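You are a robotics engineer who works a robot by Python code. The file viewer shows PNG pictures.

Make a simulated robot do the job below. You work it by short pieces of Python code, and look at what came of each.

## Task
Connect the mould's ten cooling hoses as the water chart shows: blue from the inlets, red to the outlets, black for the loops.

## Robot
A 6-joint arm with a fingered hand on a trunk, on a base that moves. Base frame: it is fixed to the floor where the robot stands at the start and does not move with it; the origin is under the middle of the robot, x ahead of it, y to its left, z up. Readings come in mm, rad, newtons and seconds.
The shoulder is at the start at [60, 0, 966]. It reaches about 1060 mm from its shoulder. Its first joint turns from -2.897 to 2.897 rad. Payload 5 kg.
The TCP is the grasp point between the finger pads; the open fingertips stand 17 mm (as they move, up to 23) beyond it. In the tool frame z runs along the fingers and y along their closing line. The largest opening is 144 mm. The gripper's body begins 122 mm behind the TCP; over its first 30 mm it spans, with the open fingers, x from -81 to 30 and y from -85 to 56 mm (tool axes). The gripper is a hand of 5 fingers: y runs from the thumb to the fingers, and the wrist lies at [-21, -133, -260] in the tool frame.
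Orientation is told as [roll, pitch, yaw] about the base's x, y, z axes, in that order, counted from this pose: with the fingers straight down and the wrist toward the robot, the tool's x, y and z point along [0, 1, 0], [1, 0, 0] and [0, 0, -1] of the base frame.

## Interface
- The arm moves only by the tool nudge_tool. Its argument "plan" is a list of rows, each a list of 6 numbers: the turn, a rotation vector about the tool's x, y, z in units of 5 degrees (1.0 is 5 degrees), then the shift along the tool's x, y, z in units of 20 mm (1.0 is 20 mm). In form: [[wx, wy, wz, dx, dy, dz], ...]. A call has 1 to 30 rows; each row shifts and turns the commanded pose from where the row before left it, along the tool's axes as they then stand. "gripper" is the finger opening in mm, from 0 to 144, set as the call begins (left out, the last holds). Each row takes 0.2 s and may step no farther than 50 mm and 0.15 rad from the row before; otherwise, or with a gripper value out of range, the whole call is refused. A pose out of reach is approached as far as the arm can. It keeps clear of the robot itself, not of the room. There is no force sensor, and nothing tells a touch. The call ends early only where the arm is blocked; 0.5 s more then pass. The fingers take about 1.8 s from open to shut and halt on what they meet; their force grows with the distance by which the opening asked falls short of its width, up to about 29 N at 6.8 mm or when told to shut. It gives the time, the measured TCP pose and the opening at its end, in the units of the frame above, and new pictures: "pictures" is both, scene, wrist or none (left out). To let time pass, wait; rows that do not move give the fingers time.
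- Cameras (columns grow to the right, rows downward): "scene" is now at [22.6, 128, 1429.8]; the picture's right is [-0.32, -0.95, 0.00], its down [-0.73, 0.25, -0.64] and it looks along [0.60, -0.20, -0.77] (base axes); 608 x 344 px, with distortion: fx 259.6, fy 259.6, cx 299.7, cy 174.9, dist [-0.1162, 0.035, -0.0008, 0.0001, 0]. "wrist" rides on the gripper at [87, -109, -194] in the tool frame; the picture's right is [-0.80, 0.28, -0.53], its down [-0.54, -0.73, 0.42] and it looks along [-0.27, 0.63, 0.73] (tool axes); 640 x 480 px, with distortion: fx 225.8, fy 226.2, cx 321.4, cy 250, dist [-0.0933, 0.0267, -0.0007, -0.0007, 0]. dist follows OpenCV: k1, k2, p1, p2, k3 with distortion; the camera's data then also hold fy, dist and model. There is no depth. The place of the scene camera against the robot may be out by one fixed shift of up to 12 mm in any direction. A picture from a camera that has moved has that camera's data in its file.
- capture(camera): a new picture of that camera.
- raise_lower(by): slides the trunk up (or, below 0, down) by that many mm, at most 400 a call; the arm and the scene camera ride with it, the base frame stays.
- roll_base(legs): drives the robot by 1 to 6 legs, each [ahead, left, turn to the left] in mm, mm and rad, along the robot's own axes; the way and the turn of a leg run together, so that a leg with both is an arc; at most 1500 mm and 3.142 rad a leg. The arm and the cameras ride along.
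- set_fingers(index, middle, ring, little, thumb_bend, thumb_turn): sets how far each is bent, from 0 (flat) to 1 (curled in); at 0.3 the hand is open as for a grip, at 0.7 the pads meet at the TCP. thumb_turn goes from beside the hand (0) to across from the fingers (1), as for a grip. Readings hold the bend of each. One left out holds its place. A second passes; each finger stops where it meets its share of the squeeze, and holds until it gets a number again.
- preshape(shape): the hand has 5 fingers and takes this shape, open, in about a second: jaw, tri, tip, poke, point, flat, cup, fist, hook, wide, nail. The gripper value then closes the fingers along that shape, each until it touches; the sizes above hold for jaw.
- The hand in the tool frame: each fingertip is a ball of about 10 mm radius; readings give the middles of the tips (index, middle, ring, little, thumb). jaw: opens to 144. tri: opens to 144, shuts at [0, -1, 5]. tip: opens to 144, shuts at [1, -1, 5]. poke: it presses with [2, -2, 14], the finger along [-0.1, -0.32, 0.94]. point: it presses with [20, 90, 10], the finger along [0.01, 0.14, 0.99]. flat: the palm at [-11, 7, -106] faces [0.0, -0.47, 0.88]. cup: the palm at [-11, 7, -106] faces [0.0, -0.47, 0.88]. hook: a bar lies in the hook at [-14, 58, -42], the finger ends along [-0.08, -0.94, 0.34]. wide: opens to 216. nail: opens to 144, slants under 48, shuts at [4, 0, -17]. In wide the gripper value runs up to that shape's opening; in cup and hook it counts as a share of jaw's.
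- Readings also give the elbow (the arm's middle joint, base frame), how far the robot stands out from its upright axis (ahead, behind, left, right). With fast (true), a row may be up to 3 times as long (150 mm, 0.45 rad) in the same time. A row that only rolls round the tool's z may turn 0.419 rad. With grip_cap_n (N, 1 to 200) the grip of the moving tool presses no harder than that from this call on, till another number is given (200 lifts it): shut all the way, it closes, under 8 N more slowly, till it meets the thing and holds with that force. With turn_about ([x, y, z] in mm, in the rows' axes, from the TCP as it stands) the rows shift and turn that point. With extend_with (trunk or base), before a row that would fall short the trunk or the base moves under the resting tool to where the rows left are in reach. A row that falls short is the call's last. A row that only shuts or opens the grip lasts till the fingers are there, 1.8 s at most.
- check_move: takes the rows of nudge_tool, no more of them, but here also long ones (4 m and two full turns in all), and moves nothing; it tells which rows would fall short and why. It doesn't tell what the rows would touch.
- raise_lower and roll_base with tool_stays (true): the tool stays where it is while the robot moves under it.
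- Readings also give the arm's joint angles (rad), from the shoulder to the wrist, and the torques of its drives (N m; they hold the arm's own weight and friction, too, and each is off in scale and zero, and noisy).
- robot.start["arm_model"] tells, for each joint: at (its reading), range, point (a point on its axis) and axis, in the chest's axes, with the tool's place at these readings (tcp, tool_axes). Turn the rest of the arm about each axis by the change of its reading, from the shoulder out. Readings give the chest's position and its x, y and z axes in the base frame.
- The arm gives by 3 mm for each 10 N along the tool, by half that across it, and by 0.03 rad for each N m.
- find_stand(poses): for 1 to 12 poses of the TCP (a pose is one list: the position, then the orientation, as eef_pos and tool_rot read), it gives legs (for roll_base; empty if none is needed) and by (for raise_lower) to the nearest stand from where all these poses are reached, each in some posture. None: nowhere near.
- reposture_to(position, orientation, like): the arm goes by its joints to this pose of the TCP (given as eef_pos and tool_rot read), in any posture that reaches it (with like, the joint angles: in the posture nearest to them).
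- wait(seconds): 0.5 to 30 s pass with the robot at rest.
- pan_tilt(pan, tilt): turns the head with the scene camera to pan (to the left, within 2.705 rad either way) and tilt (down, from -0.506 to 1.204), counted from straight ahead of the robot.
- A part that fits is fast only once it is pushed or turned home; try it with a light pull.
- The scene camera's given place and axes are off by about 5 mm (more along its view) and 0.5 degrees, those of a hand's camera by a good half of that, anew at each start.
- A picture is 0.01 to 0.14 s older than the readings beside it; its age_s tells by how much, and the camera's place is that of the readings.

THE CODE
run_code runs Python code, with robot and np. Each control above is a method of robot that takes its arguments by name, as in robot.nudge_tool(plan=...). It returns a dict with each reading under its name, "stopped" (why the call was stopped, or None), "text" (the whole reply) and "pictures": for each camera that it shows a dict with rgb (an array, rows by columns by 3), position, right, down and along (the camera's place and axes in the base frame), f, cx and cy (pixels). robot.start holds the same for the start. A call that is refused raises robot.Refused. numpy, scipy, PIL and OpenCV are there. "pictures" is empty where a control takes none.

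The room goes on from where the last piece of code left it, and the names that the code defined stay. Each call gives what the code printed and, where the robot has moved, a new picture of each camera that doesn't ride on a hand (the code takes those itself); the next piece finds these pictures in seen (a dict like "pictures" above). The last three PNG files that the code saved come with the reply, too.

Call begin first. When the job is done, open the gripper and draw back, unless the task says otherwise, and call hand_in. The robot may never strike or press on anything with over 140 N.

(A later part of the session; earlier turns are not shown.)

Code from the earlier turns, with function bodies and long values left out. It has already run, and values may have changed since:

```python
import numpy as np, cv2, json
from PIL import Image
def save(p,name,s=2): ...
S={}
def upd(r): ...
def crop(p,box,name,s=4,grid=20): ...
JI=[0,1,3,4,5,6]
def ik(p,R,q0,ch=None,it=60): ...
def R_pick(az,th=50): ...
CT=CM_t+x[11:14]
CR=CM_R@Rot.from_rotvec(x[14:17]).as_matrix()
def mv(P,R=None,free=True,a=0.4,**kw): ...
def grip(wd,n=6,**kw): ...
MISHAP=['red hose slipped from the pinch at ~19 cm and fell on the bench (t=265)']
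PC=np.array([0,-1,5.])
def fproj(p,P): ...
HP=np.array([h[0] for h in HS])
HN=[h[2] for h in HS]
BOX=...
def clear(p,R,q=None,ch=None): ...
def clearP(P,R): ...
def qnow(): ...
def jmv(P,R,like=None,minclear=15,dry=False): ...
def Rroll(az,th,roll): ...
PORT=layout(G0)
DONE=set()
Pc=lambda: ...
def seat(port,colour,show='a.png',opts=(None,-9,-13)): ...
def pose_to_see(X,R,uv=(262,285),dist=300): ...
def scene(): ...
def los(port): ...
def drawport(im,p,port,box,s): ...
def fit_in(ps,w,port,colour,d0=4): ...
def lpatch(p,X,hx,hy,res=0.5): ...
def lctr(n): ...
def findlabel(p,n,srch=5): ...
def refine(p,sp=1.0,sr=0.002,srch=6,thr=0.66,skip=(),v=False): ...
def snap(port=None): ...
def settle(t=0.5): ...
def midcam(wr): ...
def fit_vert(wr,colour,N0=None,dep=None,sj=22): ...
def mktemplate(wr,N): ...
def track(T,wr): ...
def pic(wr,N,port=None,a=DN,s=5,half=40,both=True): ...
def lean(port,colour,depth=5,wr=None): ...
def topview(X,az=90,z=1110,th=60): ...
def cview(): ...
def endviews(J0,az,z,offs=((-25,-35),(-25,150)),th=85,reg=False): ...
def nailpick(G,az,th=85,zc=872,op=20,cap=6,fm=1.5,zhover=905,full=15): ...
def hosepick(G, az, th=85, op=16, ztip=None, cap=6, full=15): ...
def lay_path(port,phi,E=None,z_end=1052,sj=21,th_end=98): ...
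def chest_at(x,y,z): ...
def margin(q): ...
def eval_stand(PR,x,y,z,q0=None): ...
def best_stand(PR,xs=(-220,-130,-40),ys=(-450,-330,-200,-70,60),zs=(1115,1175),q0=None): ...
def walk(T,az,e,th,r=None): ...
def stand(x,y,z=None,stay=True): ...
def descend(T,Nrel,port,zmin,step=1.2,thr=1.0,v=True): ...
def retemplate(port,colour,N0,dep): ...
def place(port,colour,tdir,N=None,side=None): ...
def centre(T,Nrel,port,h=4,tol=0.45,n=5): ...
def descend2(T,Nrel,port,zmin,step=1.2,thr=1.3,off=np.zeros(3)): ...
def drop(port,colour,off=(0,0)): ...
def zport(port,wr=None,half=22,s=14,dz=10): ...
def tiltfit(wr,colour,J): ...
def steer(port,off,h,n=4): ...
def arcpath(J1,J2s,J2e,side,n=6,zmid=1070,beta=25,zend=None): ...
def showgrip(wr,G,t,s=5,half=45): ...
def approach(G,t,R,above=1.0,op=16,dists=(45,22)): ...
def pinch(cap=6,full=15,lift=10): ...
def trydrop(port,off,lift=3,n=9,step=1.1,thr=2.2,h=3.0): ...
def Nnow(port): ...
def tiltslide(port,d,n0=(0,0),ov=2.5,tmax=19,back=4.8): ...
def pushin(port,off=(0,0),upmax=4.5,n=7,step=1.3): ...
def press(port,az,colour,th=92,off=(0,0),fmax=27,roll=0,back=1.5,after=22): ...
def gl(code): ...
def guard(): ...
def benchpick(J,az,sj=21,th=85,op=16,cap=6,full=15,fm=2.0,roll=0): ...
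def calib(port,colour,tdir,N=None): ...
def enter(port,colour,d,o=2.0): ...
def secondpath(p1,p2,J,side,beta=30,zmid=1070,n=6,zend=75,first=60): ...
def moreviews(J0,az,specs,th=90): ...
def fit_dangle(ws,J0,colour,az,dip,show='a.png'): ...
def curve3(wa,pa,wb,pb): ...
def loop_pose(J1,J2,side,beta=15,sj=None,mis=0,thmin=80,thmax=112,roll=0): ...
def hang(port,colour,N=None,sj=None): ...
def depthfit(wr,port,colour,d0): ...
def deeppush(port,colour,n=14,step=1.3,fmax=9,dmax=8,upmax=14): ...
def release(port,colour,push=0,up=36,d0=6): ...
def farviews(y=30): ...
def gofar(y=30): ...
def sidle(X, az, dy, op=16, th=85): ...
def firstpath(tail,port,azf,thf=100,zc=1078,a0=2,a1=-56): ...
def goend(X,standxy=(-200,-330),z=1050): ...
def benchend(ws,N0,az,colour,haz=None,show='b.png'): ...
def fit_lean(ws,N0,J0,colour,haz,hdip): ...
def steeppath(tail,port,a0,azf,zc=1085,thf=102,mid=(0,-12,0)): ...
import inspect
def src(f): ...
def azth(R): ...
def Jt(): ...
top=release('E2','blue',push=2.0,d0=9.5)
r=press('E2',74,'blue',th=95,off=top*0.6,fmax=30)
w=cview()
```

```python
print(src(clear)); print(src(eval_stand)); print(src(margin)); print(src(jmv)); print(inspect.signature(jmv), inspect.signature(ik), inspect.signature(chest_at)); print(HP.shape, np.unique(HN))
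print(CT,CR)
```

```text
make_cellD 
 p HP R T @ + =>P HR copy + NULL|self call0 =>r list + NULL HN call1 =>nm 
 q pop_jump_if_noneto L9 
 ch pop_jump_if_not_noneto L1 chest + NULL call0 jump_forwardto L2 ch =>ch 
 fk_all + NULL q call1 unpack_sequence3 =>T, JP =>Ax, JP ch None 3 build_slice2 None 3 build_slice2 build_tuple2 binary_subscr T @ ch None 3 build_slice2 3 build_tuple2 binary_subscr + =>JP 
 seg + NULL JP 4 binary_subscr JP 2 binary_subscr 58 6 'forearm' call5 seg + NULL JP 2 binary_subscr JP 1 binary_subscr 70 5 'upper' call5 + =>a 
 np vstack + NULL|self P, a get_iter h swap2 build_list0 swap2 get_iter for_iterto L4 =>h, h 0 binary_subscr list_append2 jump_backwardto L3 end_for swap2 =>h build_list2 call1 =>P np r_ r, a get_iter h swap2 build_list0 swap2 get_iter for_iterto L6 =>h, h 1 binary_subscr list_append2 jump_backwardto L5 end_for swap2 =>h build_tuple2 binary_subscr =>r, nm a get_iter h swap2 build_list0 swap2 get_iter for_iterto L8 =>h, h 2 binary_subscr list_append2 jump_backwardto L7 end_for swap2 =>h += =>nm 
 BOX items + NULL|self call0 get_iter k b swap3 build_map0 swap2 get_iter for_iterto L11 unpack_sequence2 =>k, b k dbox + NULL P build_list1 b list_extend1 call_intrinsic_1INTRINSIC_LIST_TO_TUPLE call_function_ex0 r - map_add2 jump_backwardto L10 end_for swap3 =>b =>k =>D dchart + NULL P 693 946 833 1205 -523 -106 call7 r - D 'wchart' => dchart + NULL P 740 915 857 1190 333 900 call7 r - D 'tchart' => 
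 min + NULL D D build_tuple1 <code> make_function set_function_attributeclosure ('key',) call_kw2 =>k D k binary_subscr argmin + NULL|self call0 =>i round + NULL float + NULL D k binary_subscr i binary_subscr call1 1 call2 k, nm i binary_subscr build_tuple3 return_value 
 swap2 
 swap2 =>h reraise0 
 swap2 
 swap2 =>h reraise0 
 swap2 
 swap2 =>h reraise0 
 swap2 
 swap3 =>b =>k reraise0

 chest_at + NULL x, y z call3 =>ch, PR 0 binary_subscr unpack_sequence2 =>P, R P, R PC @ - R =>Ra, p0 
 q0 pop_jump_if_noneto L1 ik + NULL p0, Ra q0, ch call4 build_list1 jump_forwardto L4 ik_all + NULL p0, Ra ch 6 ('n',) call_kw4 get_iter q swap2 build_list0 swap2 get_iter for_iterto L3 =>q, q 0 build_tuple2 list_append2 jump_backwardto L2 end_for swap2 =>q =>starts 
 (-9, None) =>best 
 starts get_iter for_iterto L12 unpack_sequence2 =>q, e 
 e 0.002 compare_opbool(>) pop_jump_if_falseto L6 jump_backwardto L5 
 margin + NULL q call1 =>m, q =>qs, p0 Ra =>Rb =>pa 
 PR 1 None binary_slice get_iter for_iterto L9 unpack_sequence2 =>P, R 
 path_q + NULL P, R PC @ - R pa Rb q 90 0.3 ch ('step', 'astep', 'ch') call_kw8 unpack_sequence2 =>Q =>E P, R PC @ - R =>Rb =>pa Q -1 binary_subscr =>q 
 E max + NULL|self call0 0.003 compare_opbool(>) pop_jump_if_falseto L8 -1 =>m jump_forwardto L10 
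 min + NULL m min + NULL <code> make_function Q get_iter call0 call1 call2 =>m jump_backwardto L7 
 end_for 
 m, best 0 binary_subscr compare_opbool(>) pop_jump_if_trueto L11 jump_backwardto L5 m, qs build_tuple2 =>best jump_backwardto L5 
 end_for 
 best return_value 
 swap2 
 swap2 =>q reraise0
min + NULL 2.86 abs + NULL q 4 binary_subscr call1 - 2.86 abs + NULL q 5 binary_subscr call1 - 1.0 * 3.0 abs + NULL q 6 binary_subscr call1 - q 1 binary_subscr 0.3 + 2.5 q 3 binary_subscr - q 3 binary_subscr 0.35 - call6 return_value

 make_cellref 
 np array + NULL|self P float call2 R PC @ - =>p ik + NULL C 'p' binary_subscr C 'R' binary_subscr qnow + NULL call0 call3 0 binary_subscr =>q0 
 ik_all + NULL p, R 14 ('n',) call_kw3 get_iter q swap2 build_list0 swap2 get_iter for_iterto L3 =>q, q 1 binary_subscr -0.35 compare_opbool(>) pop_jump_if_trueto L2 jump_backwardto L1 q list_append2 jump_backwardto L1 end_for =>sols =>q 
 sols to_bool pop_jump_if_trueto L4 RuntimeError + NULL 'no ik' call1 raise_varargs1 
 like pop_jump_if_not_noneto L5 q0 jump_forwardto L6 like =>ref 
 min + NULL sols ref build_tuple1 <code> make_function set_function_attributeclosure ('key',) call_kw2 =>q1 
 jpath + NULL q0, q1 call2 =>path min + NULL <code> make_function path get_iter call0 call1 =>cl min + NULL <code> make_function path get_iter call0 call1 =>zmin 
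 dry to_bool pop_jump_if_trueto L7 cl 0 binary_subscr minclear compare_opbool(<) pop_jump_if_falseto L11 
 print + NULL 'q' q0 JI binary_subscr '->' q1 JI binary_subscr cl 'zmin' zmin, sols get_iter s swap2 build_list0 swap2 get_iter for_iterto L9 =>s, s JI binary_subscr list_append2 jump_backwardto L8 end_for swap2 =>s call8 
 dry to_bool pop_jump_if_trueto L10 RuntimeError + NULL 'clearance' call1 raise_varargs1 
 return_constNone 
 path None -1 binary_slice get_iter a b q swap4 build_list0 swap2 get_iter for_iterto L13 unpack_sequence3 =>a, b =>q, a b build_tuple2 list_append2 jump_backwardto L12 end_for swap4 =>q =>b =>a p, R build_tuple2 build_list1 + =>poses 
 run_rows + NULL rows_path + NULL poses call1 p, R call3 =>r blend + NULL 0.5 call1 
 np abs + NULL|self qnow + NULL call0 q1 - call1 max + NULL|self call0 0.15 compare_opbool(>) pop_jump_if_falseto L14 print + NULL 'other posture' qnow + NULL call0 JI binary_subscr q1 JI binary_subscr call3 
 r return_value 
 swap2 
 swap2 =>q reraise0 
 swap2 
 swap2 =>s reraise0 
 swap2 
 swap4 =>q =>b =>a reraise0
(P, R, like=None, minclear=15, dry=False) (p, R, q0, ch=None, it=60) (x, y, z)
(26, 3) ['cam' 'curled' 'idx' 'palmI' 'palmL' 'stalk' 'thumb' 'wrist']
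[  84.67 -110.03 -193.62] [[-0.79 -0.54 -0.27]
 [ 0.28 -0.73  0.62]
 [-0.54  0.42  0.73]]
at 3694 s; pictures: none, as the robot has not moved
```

```python
BOX['hoses']=([270,-560,860],[625,-150,1065])
def seepx(R,cam,X):
    d=(np.atleast_2d(X)-cam)@R@CR
    n=d[:,:2]/d[:,2:]; r2=(n**2).sum(1,keepdims=True); n=n*(1-0.0933*r2+0.0267*r2**2)
    return np.c_[321.4+225.8*n[:,0],250+226.2*n[:,1]],d[:,2]
def search_view(cam,tg,bx,by,bz=1112,azs=range(40,141,10),ths=range(60,131,10),rolls=range(-100,-29,10)):
    ch=chest_at(bx,by,bz); out=[]; q0=qnow()
    for a in azs:
        for th in ths:
            for ro in rolls:
                R=Rroll(a,th,ro); p=cam-R@CT
                uv,zz=seepx(R,cam,tg)
                if zz.min()<30 or uv[:,0].min()<25 or uv[:,0].max()>295 or uv[:,1].min()<20 or uv[:,1].max()>460: continue
                c=clear(p,R,None)
                if c[0]<20: continue
                q,e=ik(p,R,np.array([0,0.2,0,1.8,-0.5,-0.3,0.5]),ch)
                if e>0.002: continue
                c=clear(p,R,q,ch)
                if c[0]<20: continue
                out.append((round(float(np.linalg.norm(uv-[321,250],axis=1).max())),a,th,ro,round(float(margin(q)),2),c,np.round(q[JI],2).tolist()))
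    return sorted(out)
cam=np.array([245,-240,1045.]); tg=np.array([PORT[k]+[0,0,15] for k in ('B1','B4','A1','A4')])
for o in search_view(cam,tg,-420,-280)[:10]: print(o)
```

```text
at 3694 s; pictures: none, as the robot has not moved
```

```python
def search_view(cam,tg,bx,by,bz=1112,azs=range(20,161,10),ths=range(40,141,10),rolls=range(-110,1,10),umax=300):
    ch=chest_at(bx,by,bz); out=[]; cnt=[0,0,0,0]
    for a in azs:
        for th in ths:
            for ro in rolls:
                R=Rroll(a,th,ro); p=cam-R@CT
                uv,zz=seepx(R,cam,tg)
                if zz.min()<30 or uv[:,0].min()<20 or uv[:,0].max()>umax or uv[:,1].min()<15 or uv[:,1].max()>465: continue
                cnt[0]+=1
                c=clear(p,R,None)
                if c[0]<15: continue
                cnt[1]+=1
                q,e=ik(p,R,np.array([0,0.2,0,1.8,-0.5,0.5,0.5]),ch)
                if e>0.002: continue
                cnt[2]+=1
                c=clear(p,R,q,ch)
                if c[0]<15: continue
                out.append((round(float(np.linalg.norm(uv-[321,250],axis=1).max())),a,th,ro,round(float(margin(q)),2),c,np.round(q[JI],2).tolist()))
    print(cam,cnt,len(out)); return sorted(out)
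tg=np.array([PORT[k]+[0,0,15] for k in ('B2','B3','A2','A3')])
for cam in ([245,-240,1045.],[230,-240,1070.],[260,-240,1100.]):
    for o in search_view(np.array(cam),tg,-420,-280)[:4]: print(o)
```

```text
[ 245. -240. 1045.] [360, 0, 0, 0] 0
[ 230. -240. 1070.] [370, 15, 4, 0] 4
(254, 110, 140, -60, 0.74, (25.8, 'hoses', 'cam'), [0.07, 0.52, 1.76, -0.37, -1.08, -0.1])
(275, 100, 120, -70, 0.71, (22.0, 'hoses', 'thumb'), [0.12, 0.57, 1.79, -0.11, -1.32, 0.17])
(292, 100, 130, -70, 0.7, (25.5, 'hoses', 'cam'), [0.1, 0.54, 1.8, -0.16, -1.27, 0.01])
(358, 60, 140, -60, 0.01, (23.6, 'hoses', 'cam'), [-0.05, 0.42, 1.92, -2.85, 1.12, 1.55])
[ 260. -240. 1100.] [340, 16, 9, 0] 9
(241, 120, 140, -40, 0.86, (16.5, 'hoses', 'cam'), [0.04, 0.56, 1.58, -0.63, -0.64, -0.06])
(265, 110, 130, -50, 0.87, (16.2, 'hoses', 'cam'), [0.08, 0.57, 1.61, -0.45, -0.78, 0.03])
(279, 130, 140, -40, 0.89, (16.4, 'hoses', 'cam'), [0.05, 0.59, 1.53, -0.85, -0.78, 0.16])
(289, 110, 140, -50, 0.84, (15.7, 'hoses', 'cam'), [0.05, 0.54, 1.63, -0.41, -0.76, -0.18])
at 3694 s; pictures: none, as the robot has not moved
```

```python
mv(np.array([470,-300,1200.]),R_pick(60,90),astep=0.1)
stand(-430,-300,None,stay=False)
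Rv=Rroll(105,130,-65)
def Pcam(cam,R): return np.array(cam,float)-R@CT+R@PC
Pv=Pcam([170,-240,1130],Rv)
jmv(Pv,Rv,like=np.array([0.07,0.4,0,1.8,-0.3,-1.1,0.0]),dry=True)
```

```text
stand [-426.8, -298.2, 0.002] [-425.8, -298.5, 1112.3] [-0.07  0.13  1.57 -0.72  1.08  0.46]
q [-0.06  0.13  1.57 -0.72  1.08  0.46] -> [ 0.07  0.32  1.94 -0.27 -1.12  0.03] (80.2, 'hoses', 'thumb') zmin 1170.6990485182341 [array([ 0.07,  0.32,  1.94, -0.27, -1.12,  0.03]), array([0.07, 0.32, 1.94, 2.26, 1.12, 2.57])]
at 3698 s; pictures: scene
```

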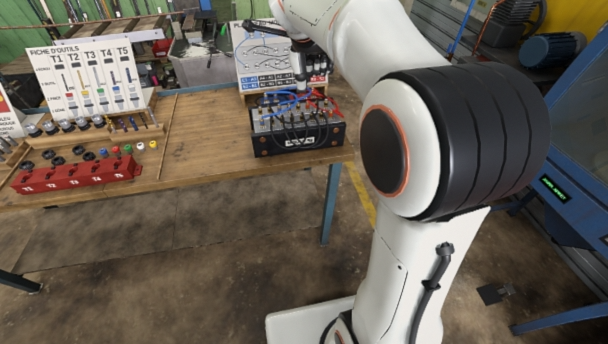

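```python
jmv(Pv,Rv,like=np.array([0.07,0.4,0,1.8,-0.3,-1.1,0.0]),minclear=30)
SV=[]
for y in (-215,-290,-365,-440):
    P=Pcam([228,y,1072],Rv); c=clearP(P,Rv); print(c); assert c[0][0]>15 and c[2]<0.003
    mv(P,Rv,step=15); settle(0.6); SV.append(cview())
save(SV[1],'a.png',2)
```

```text
((25.7, 'hoses', 'thumb'), array([ 0.02,  0.55,  1.76, -0.19, -1.15, -0.03]), np.float64(0.0))
((25.7, 'hoses', 'thumb'), array([ 0.15,  0.56,  1.74, -0.32, -1.2 ,  0.09]), np.float64(0.0))
((25.7, 'hoses', 'thumb'), array([ 0.28,  0.6 ,  1.68, -0.44, -1.26,  0.22]), np.float64(0.0))
((25.7, 'hoses', 'thumb'), array([ 0.41,  0.66,  1.58, -0.54, -1.31,  0.34]), np.float64(0.0))
at 3713 s; pictures: scene, a.png
```

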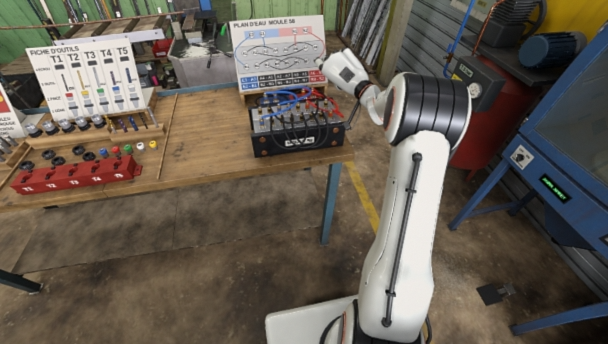

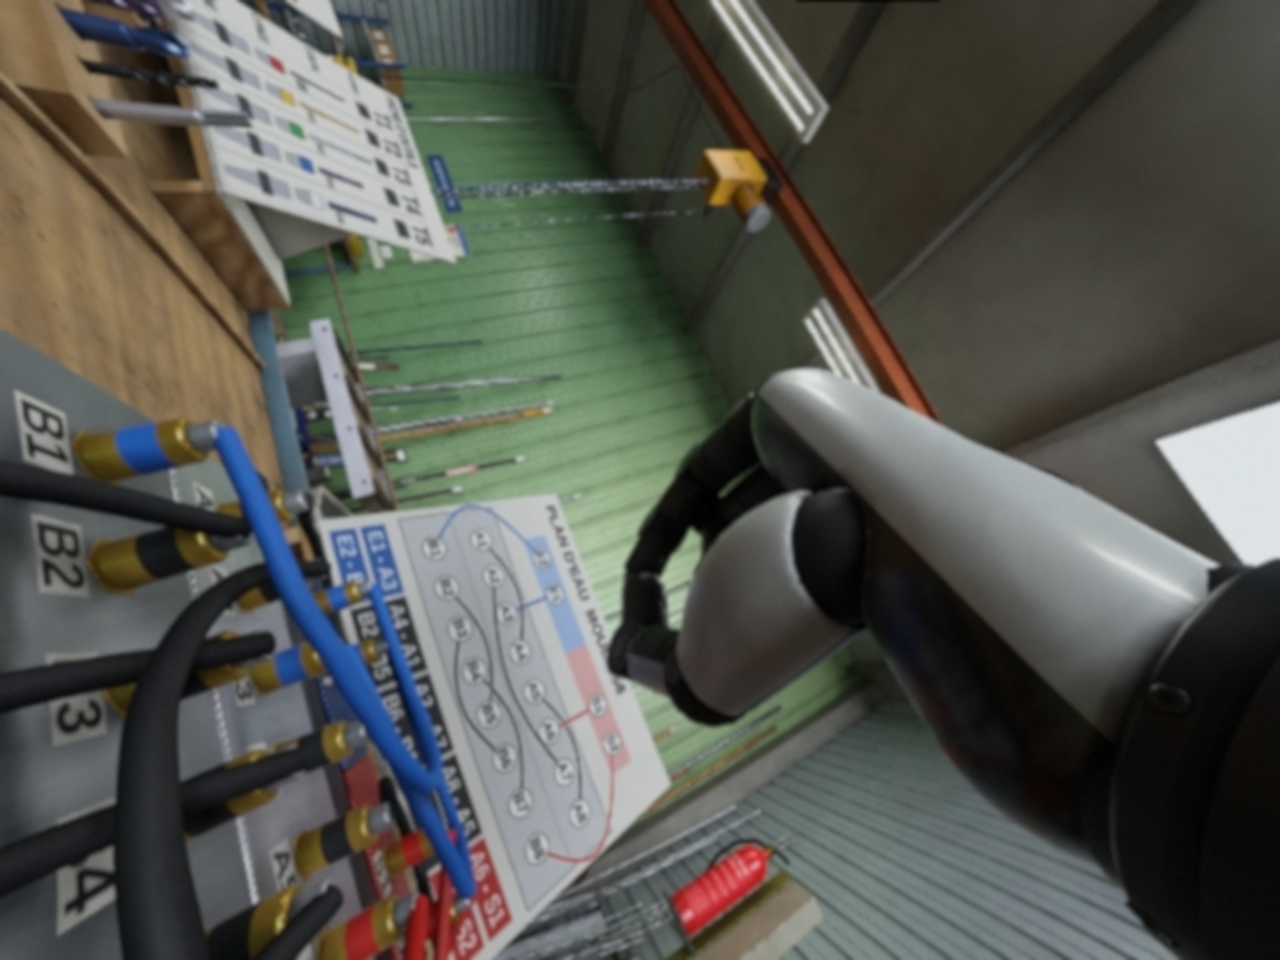

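```python
P=Pcam([228,-505,1072],Rv); c=clearP(P,Rv); print(c); assert c[0][0]>15 and c[2]<0.003
mv(P,Rv,step=15); settle(0.6); SV.append(cview())
def vplane(w,x,yr=(-160,-490),zr=(958,1022),res=0.22,lines=(971.3,982,992,1006)):
    ys=np.arange(yr[0],yr[1],-res); zs=np.arange(zr[1],zr[0],-res)
    Yg,Zg=np.meshgrid(ys,zs); X=np.c_[np.full(Yg.size,x),Yg.ravel(),Zg.ravel()]
    uv=fproj(w,X).astype(np.float32)
    d=(X-w['position']); n2=((d@w['right'])**2+(d@w['down'])**2)/np.maximum(d@w['along'],1e-3)**2
    uv[(n2>4.5)|(d@w['along']<10)]=-10
    im=cv2.remap(w['rgb'],uv[:,0].reshape(Yg.shape),uv[:,1].reshape(Yg.shape),cv2.INTER_CUBIC)
    im=np.clip(255*(im/255.)**0.75,0,255).astype(np.uint8)
    for z in lines:
        r_=int((zr[1]-z)/res); im[r_,::3]=(0,255,255)
    return im
Image.fromarray(np.vstack([vplane(w,397.5) for w in SV])).save('a.png')
Image.fromarray(np.vstack([vplane(w,469.5) for w in SV])).save('b.png')
Image.fromarray(np.vstack([vplane(w,561.5) for w in SV])).save('c.png')
```

```text
((25.7, 'hoses', 'thumb'), array([ 0.5 ,  0.73,  1.45, -0.63, -1.35,  0.45]), np.float64(0.0))
at 3716 s; pictures: scene, a.png, b.png, c.png
```

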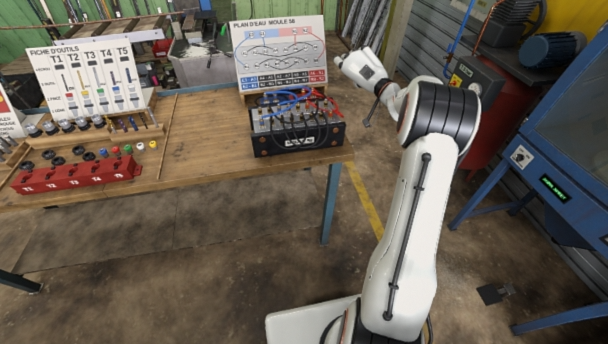

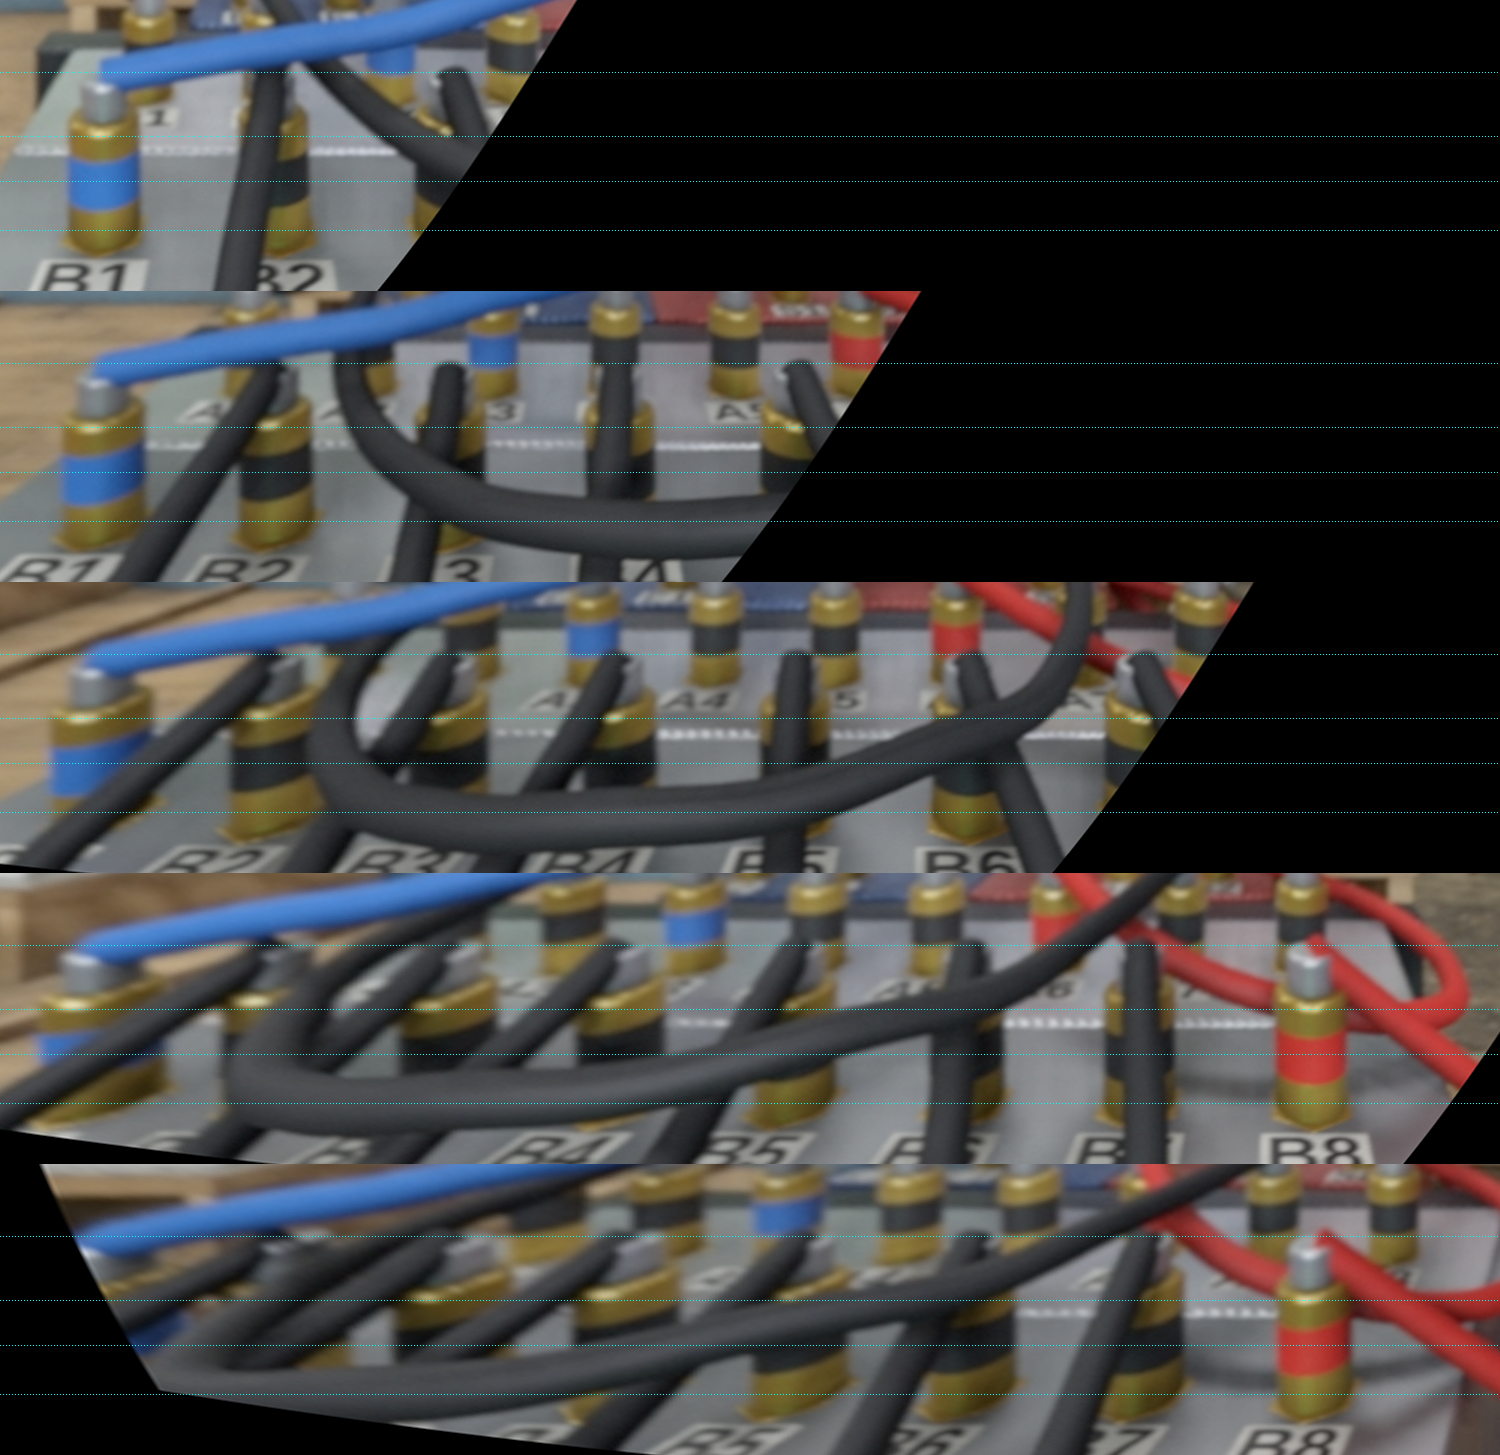

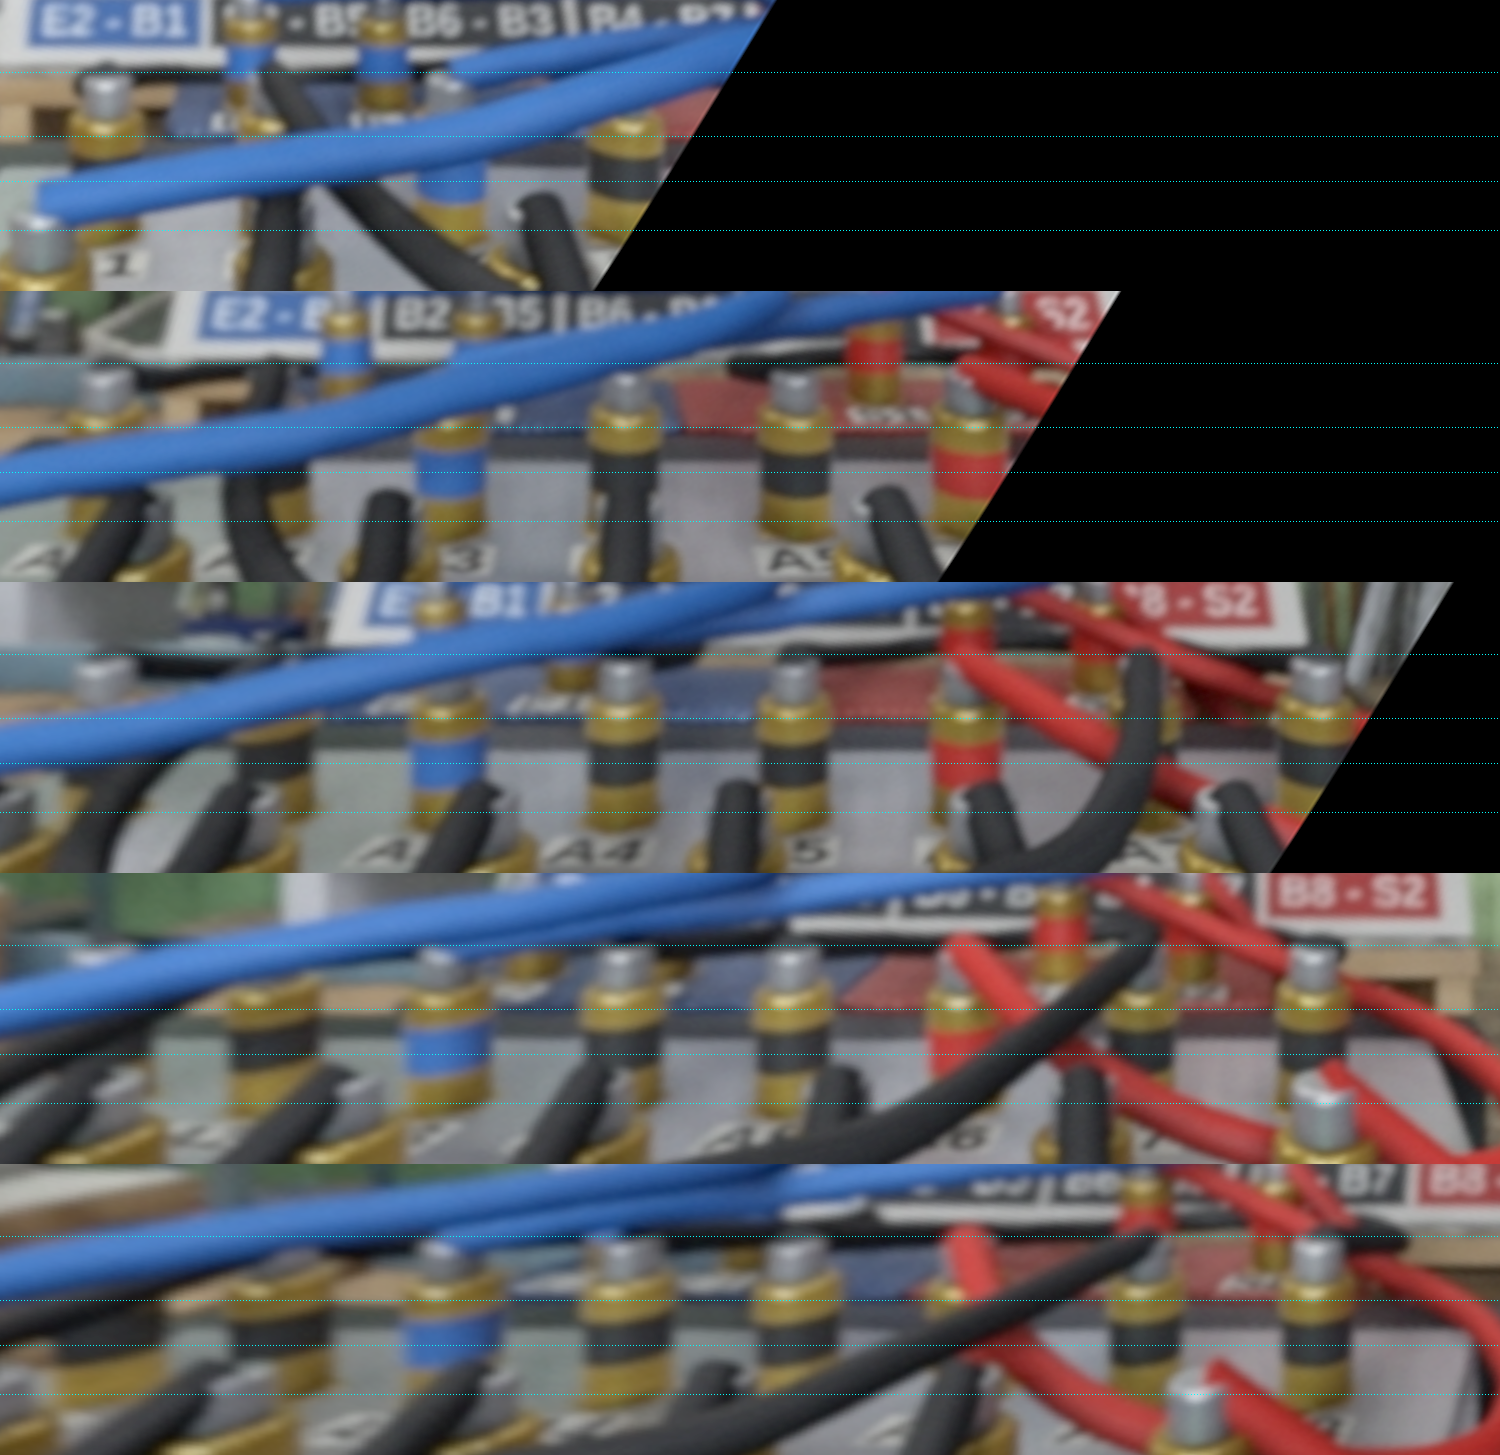

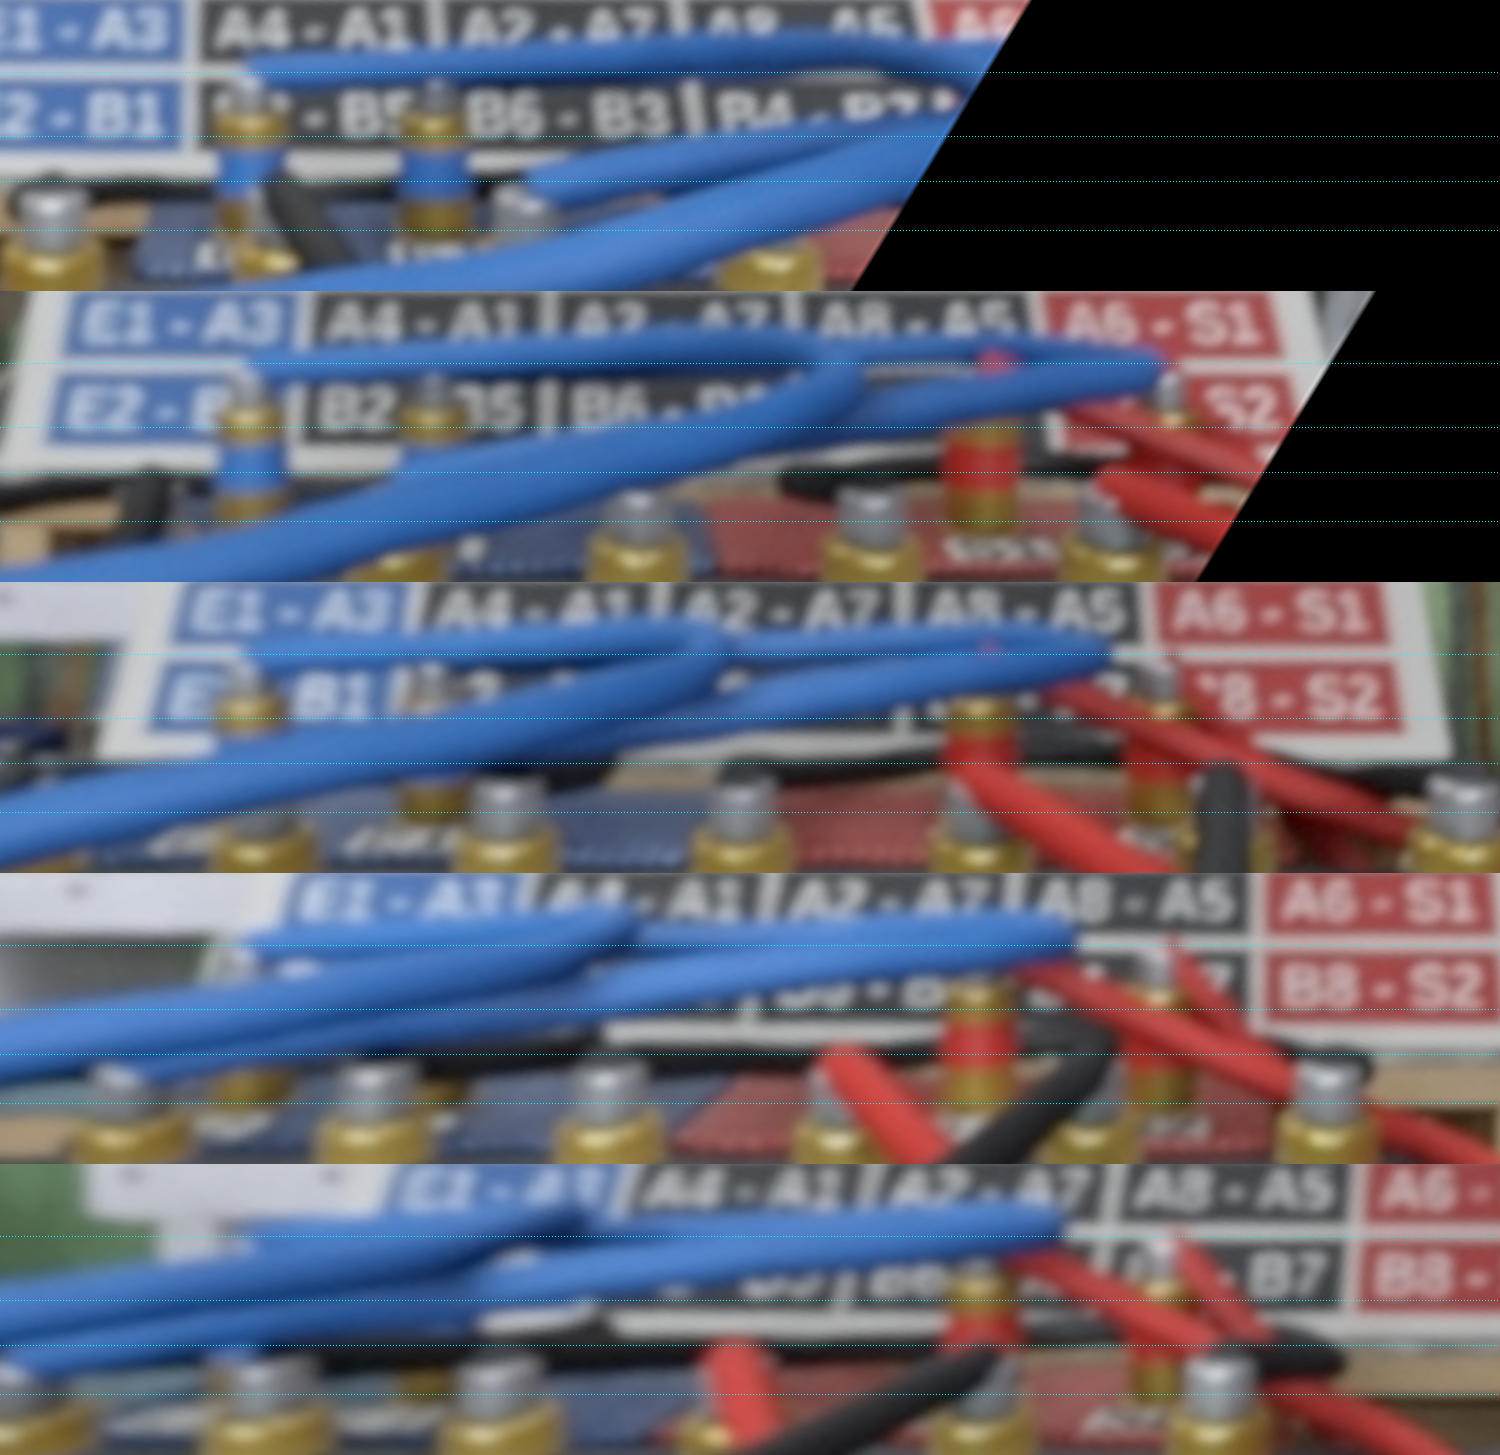

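```python
for cam in ([150,-480,1150],[90,-400,1200]):
    P=Pcam(cam,Rv); c=clearP(P,Rv); print(c); assert c[0][0]>40 and c[2]<0.003
    mv(P,Rv,step=15)
upd(robot.preshape(shape='jaw'))
grip(144,n=10,grip_cap_n=200)
upd(robot.wait(seconds=10))
print(S['r']['grip_width'],S['r']['eef_pos'])
r=robot.pan_tilt(pan=0.0,tilt=0.62); upd(r)
s=scene(); save(s,'a.png',2)
uv=fproj(s,np.array([[450,-315,980.]]))[0]; u,v=int(uv[0]),int(uv[1])
crop(s,(u-75,v-60,u+75,v+55),'b.png',s=8,grid=0)
save(robot.start['pictures']['scene'],'c.png',2)
print(MISHAP)
```

```text
((103.7, 'hoses', 'thumb'), array([ 0.53,  0.42,  1.74, -0.65, -1.36,  0.49]), np.float64(0.0))
((155.4, 'hoses', 'thumb'), array([ 0.44,  0.13,  2.  , -0.63, -1.27,  0.44]), np.float64(0.0))
137.9 [316.8, -394.1, 1267.1]
['red hose slipped from the pinch at ~19 cm and fell on the bench (t=265)', 'second red hose twisted out of the pinch at ~12 cm and fell on the bench (t=467)', 'black plug sprang out of A5 on release before it was pressed home; the hose whipped back and its free end landed on the bench under the chart stand']
at 3735 s; pictures: scene, a.png, b.png, c.png
```

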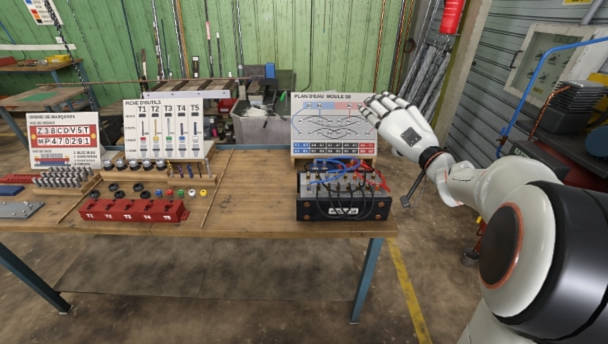

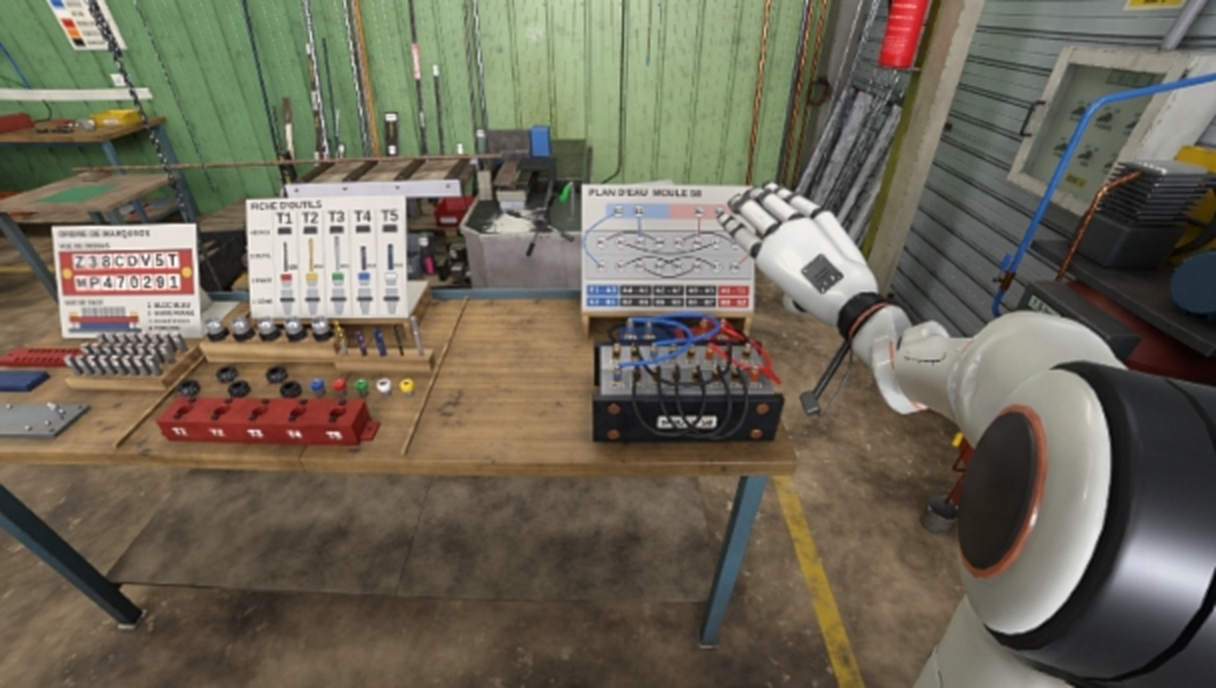

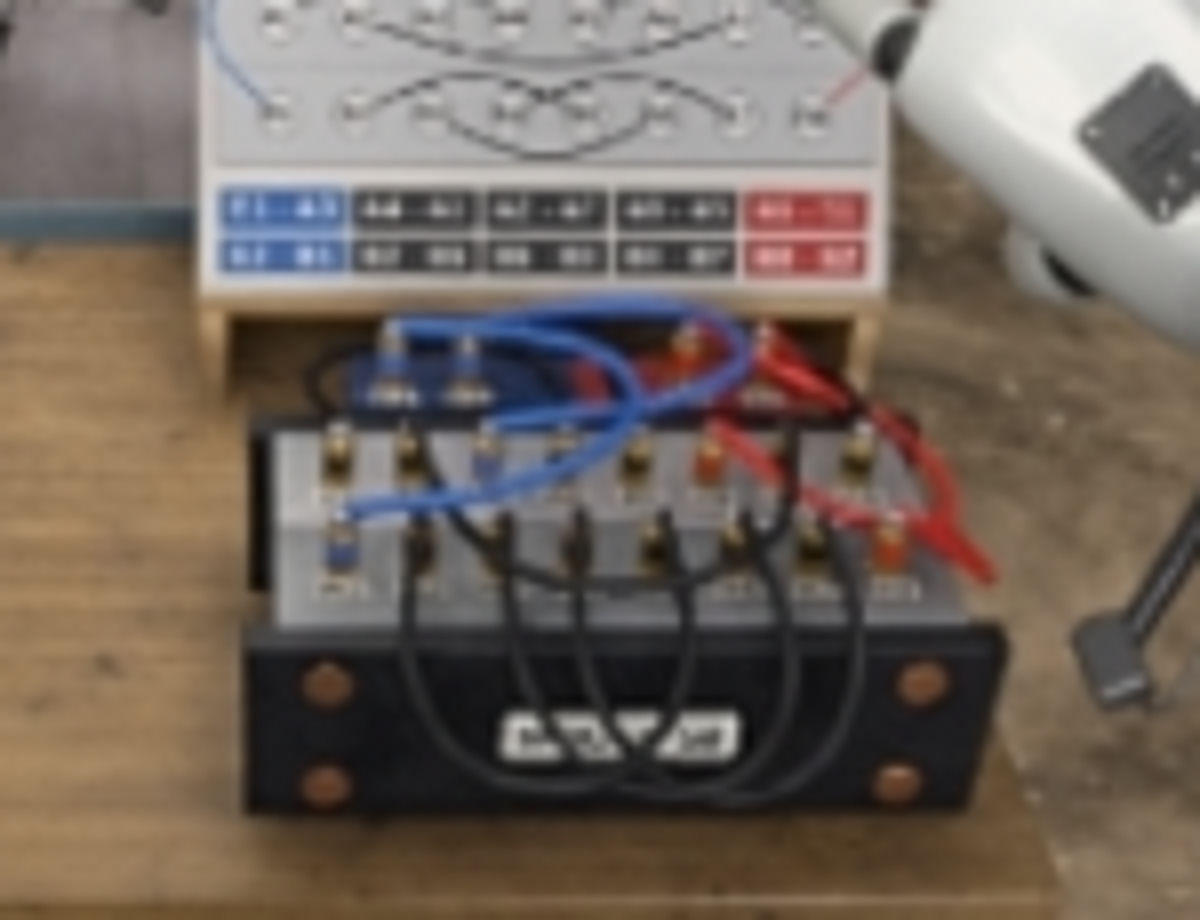

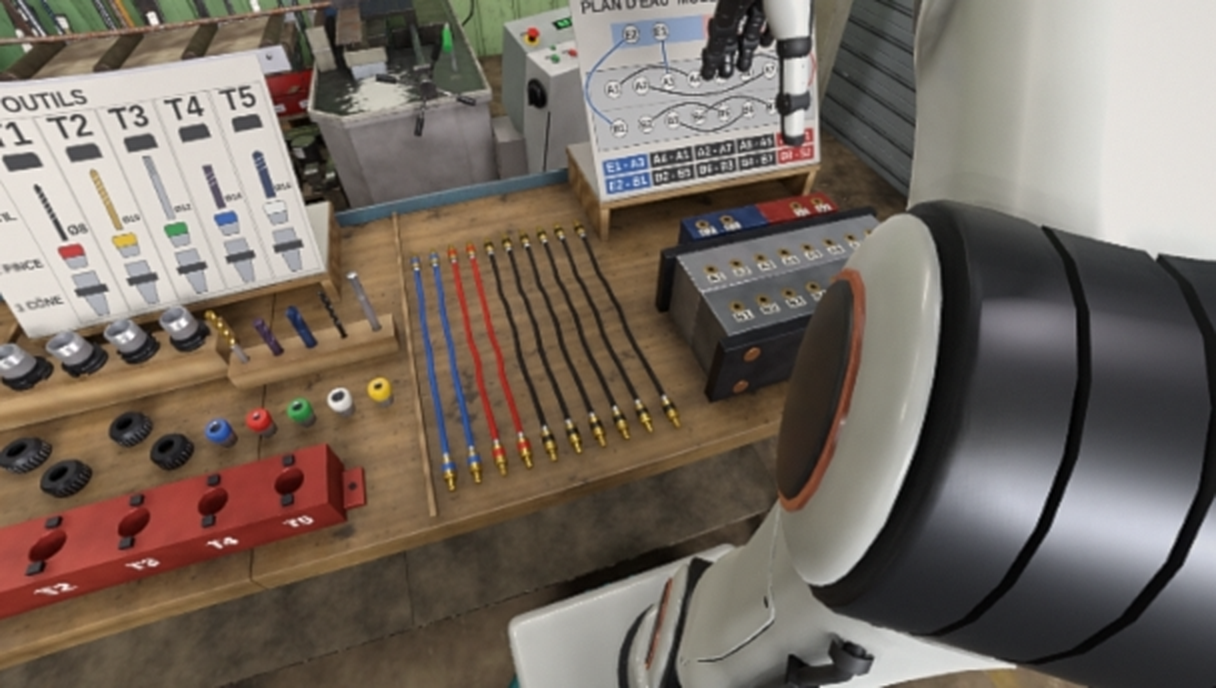

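Request:
hand_in()

```text
Handed in.
```

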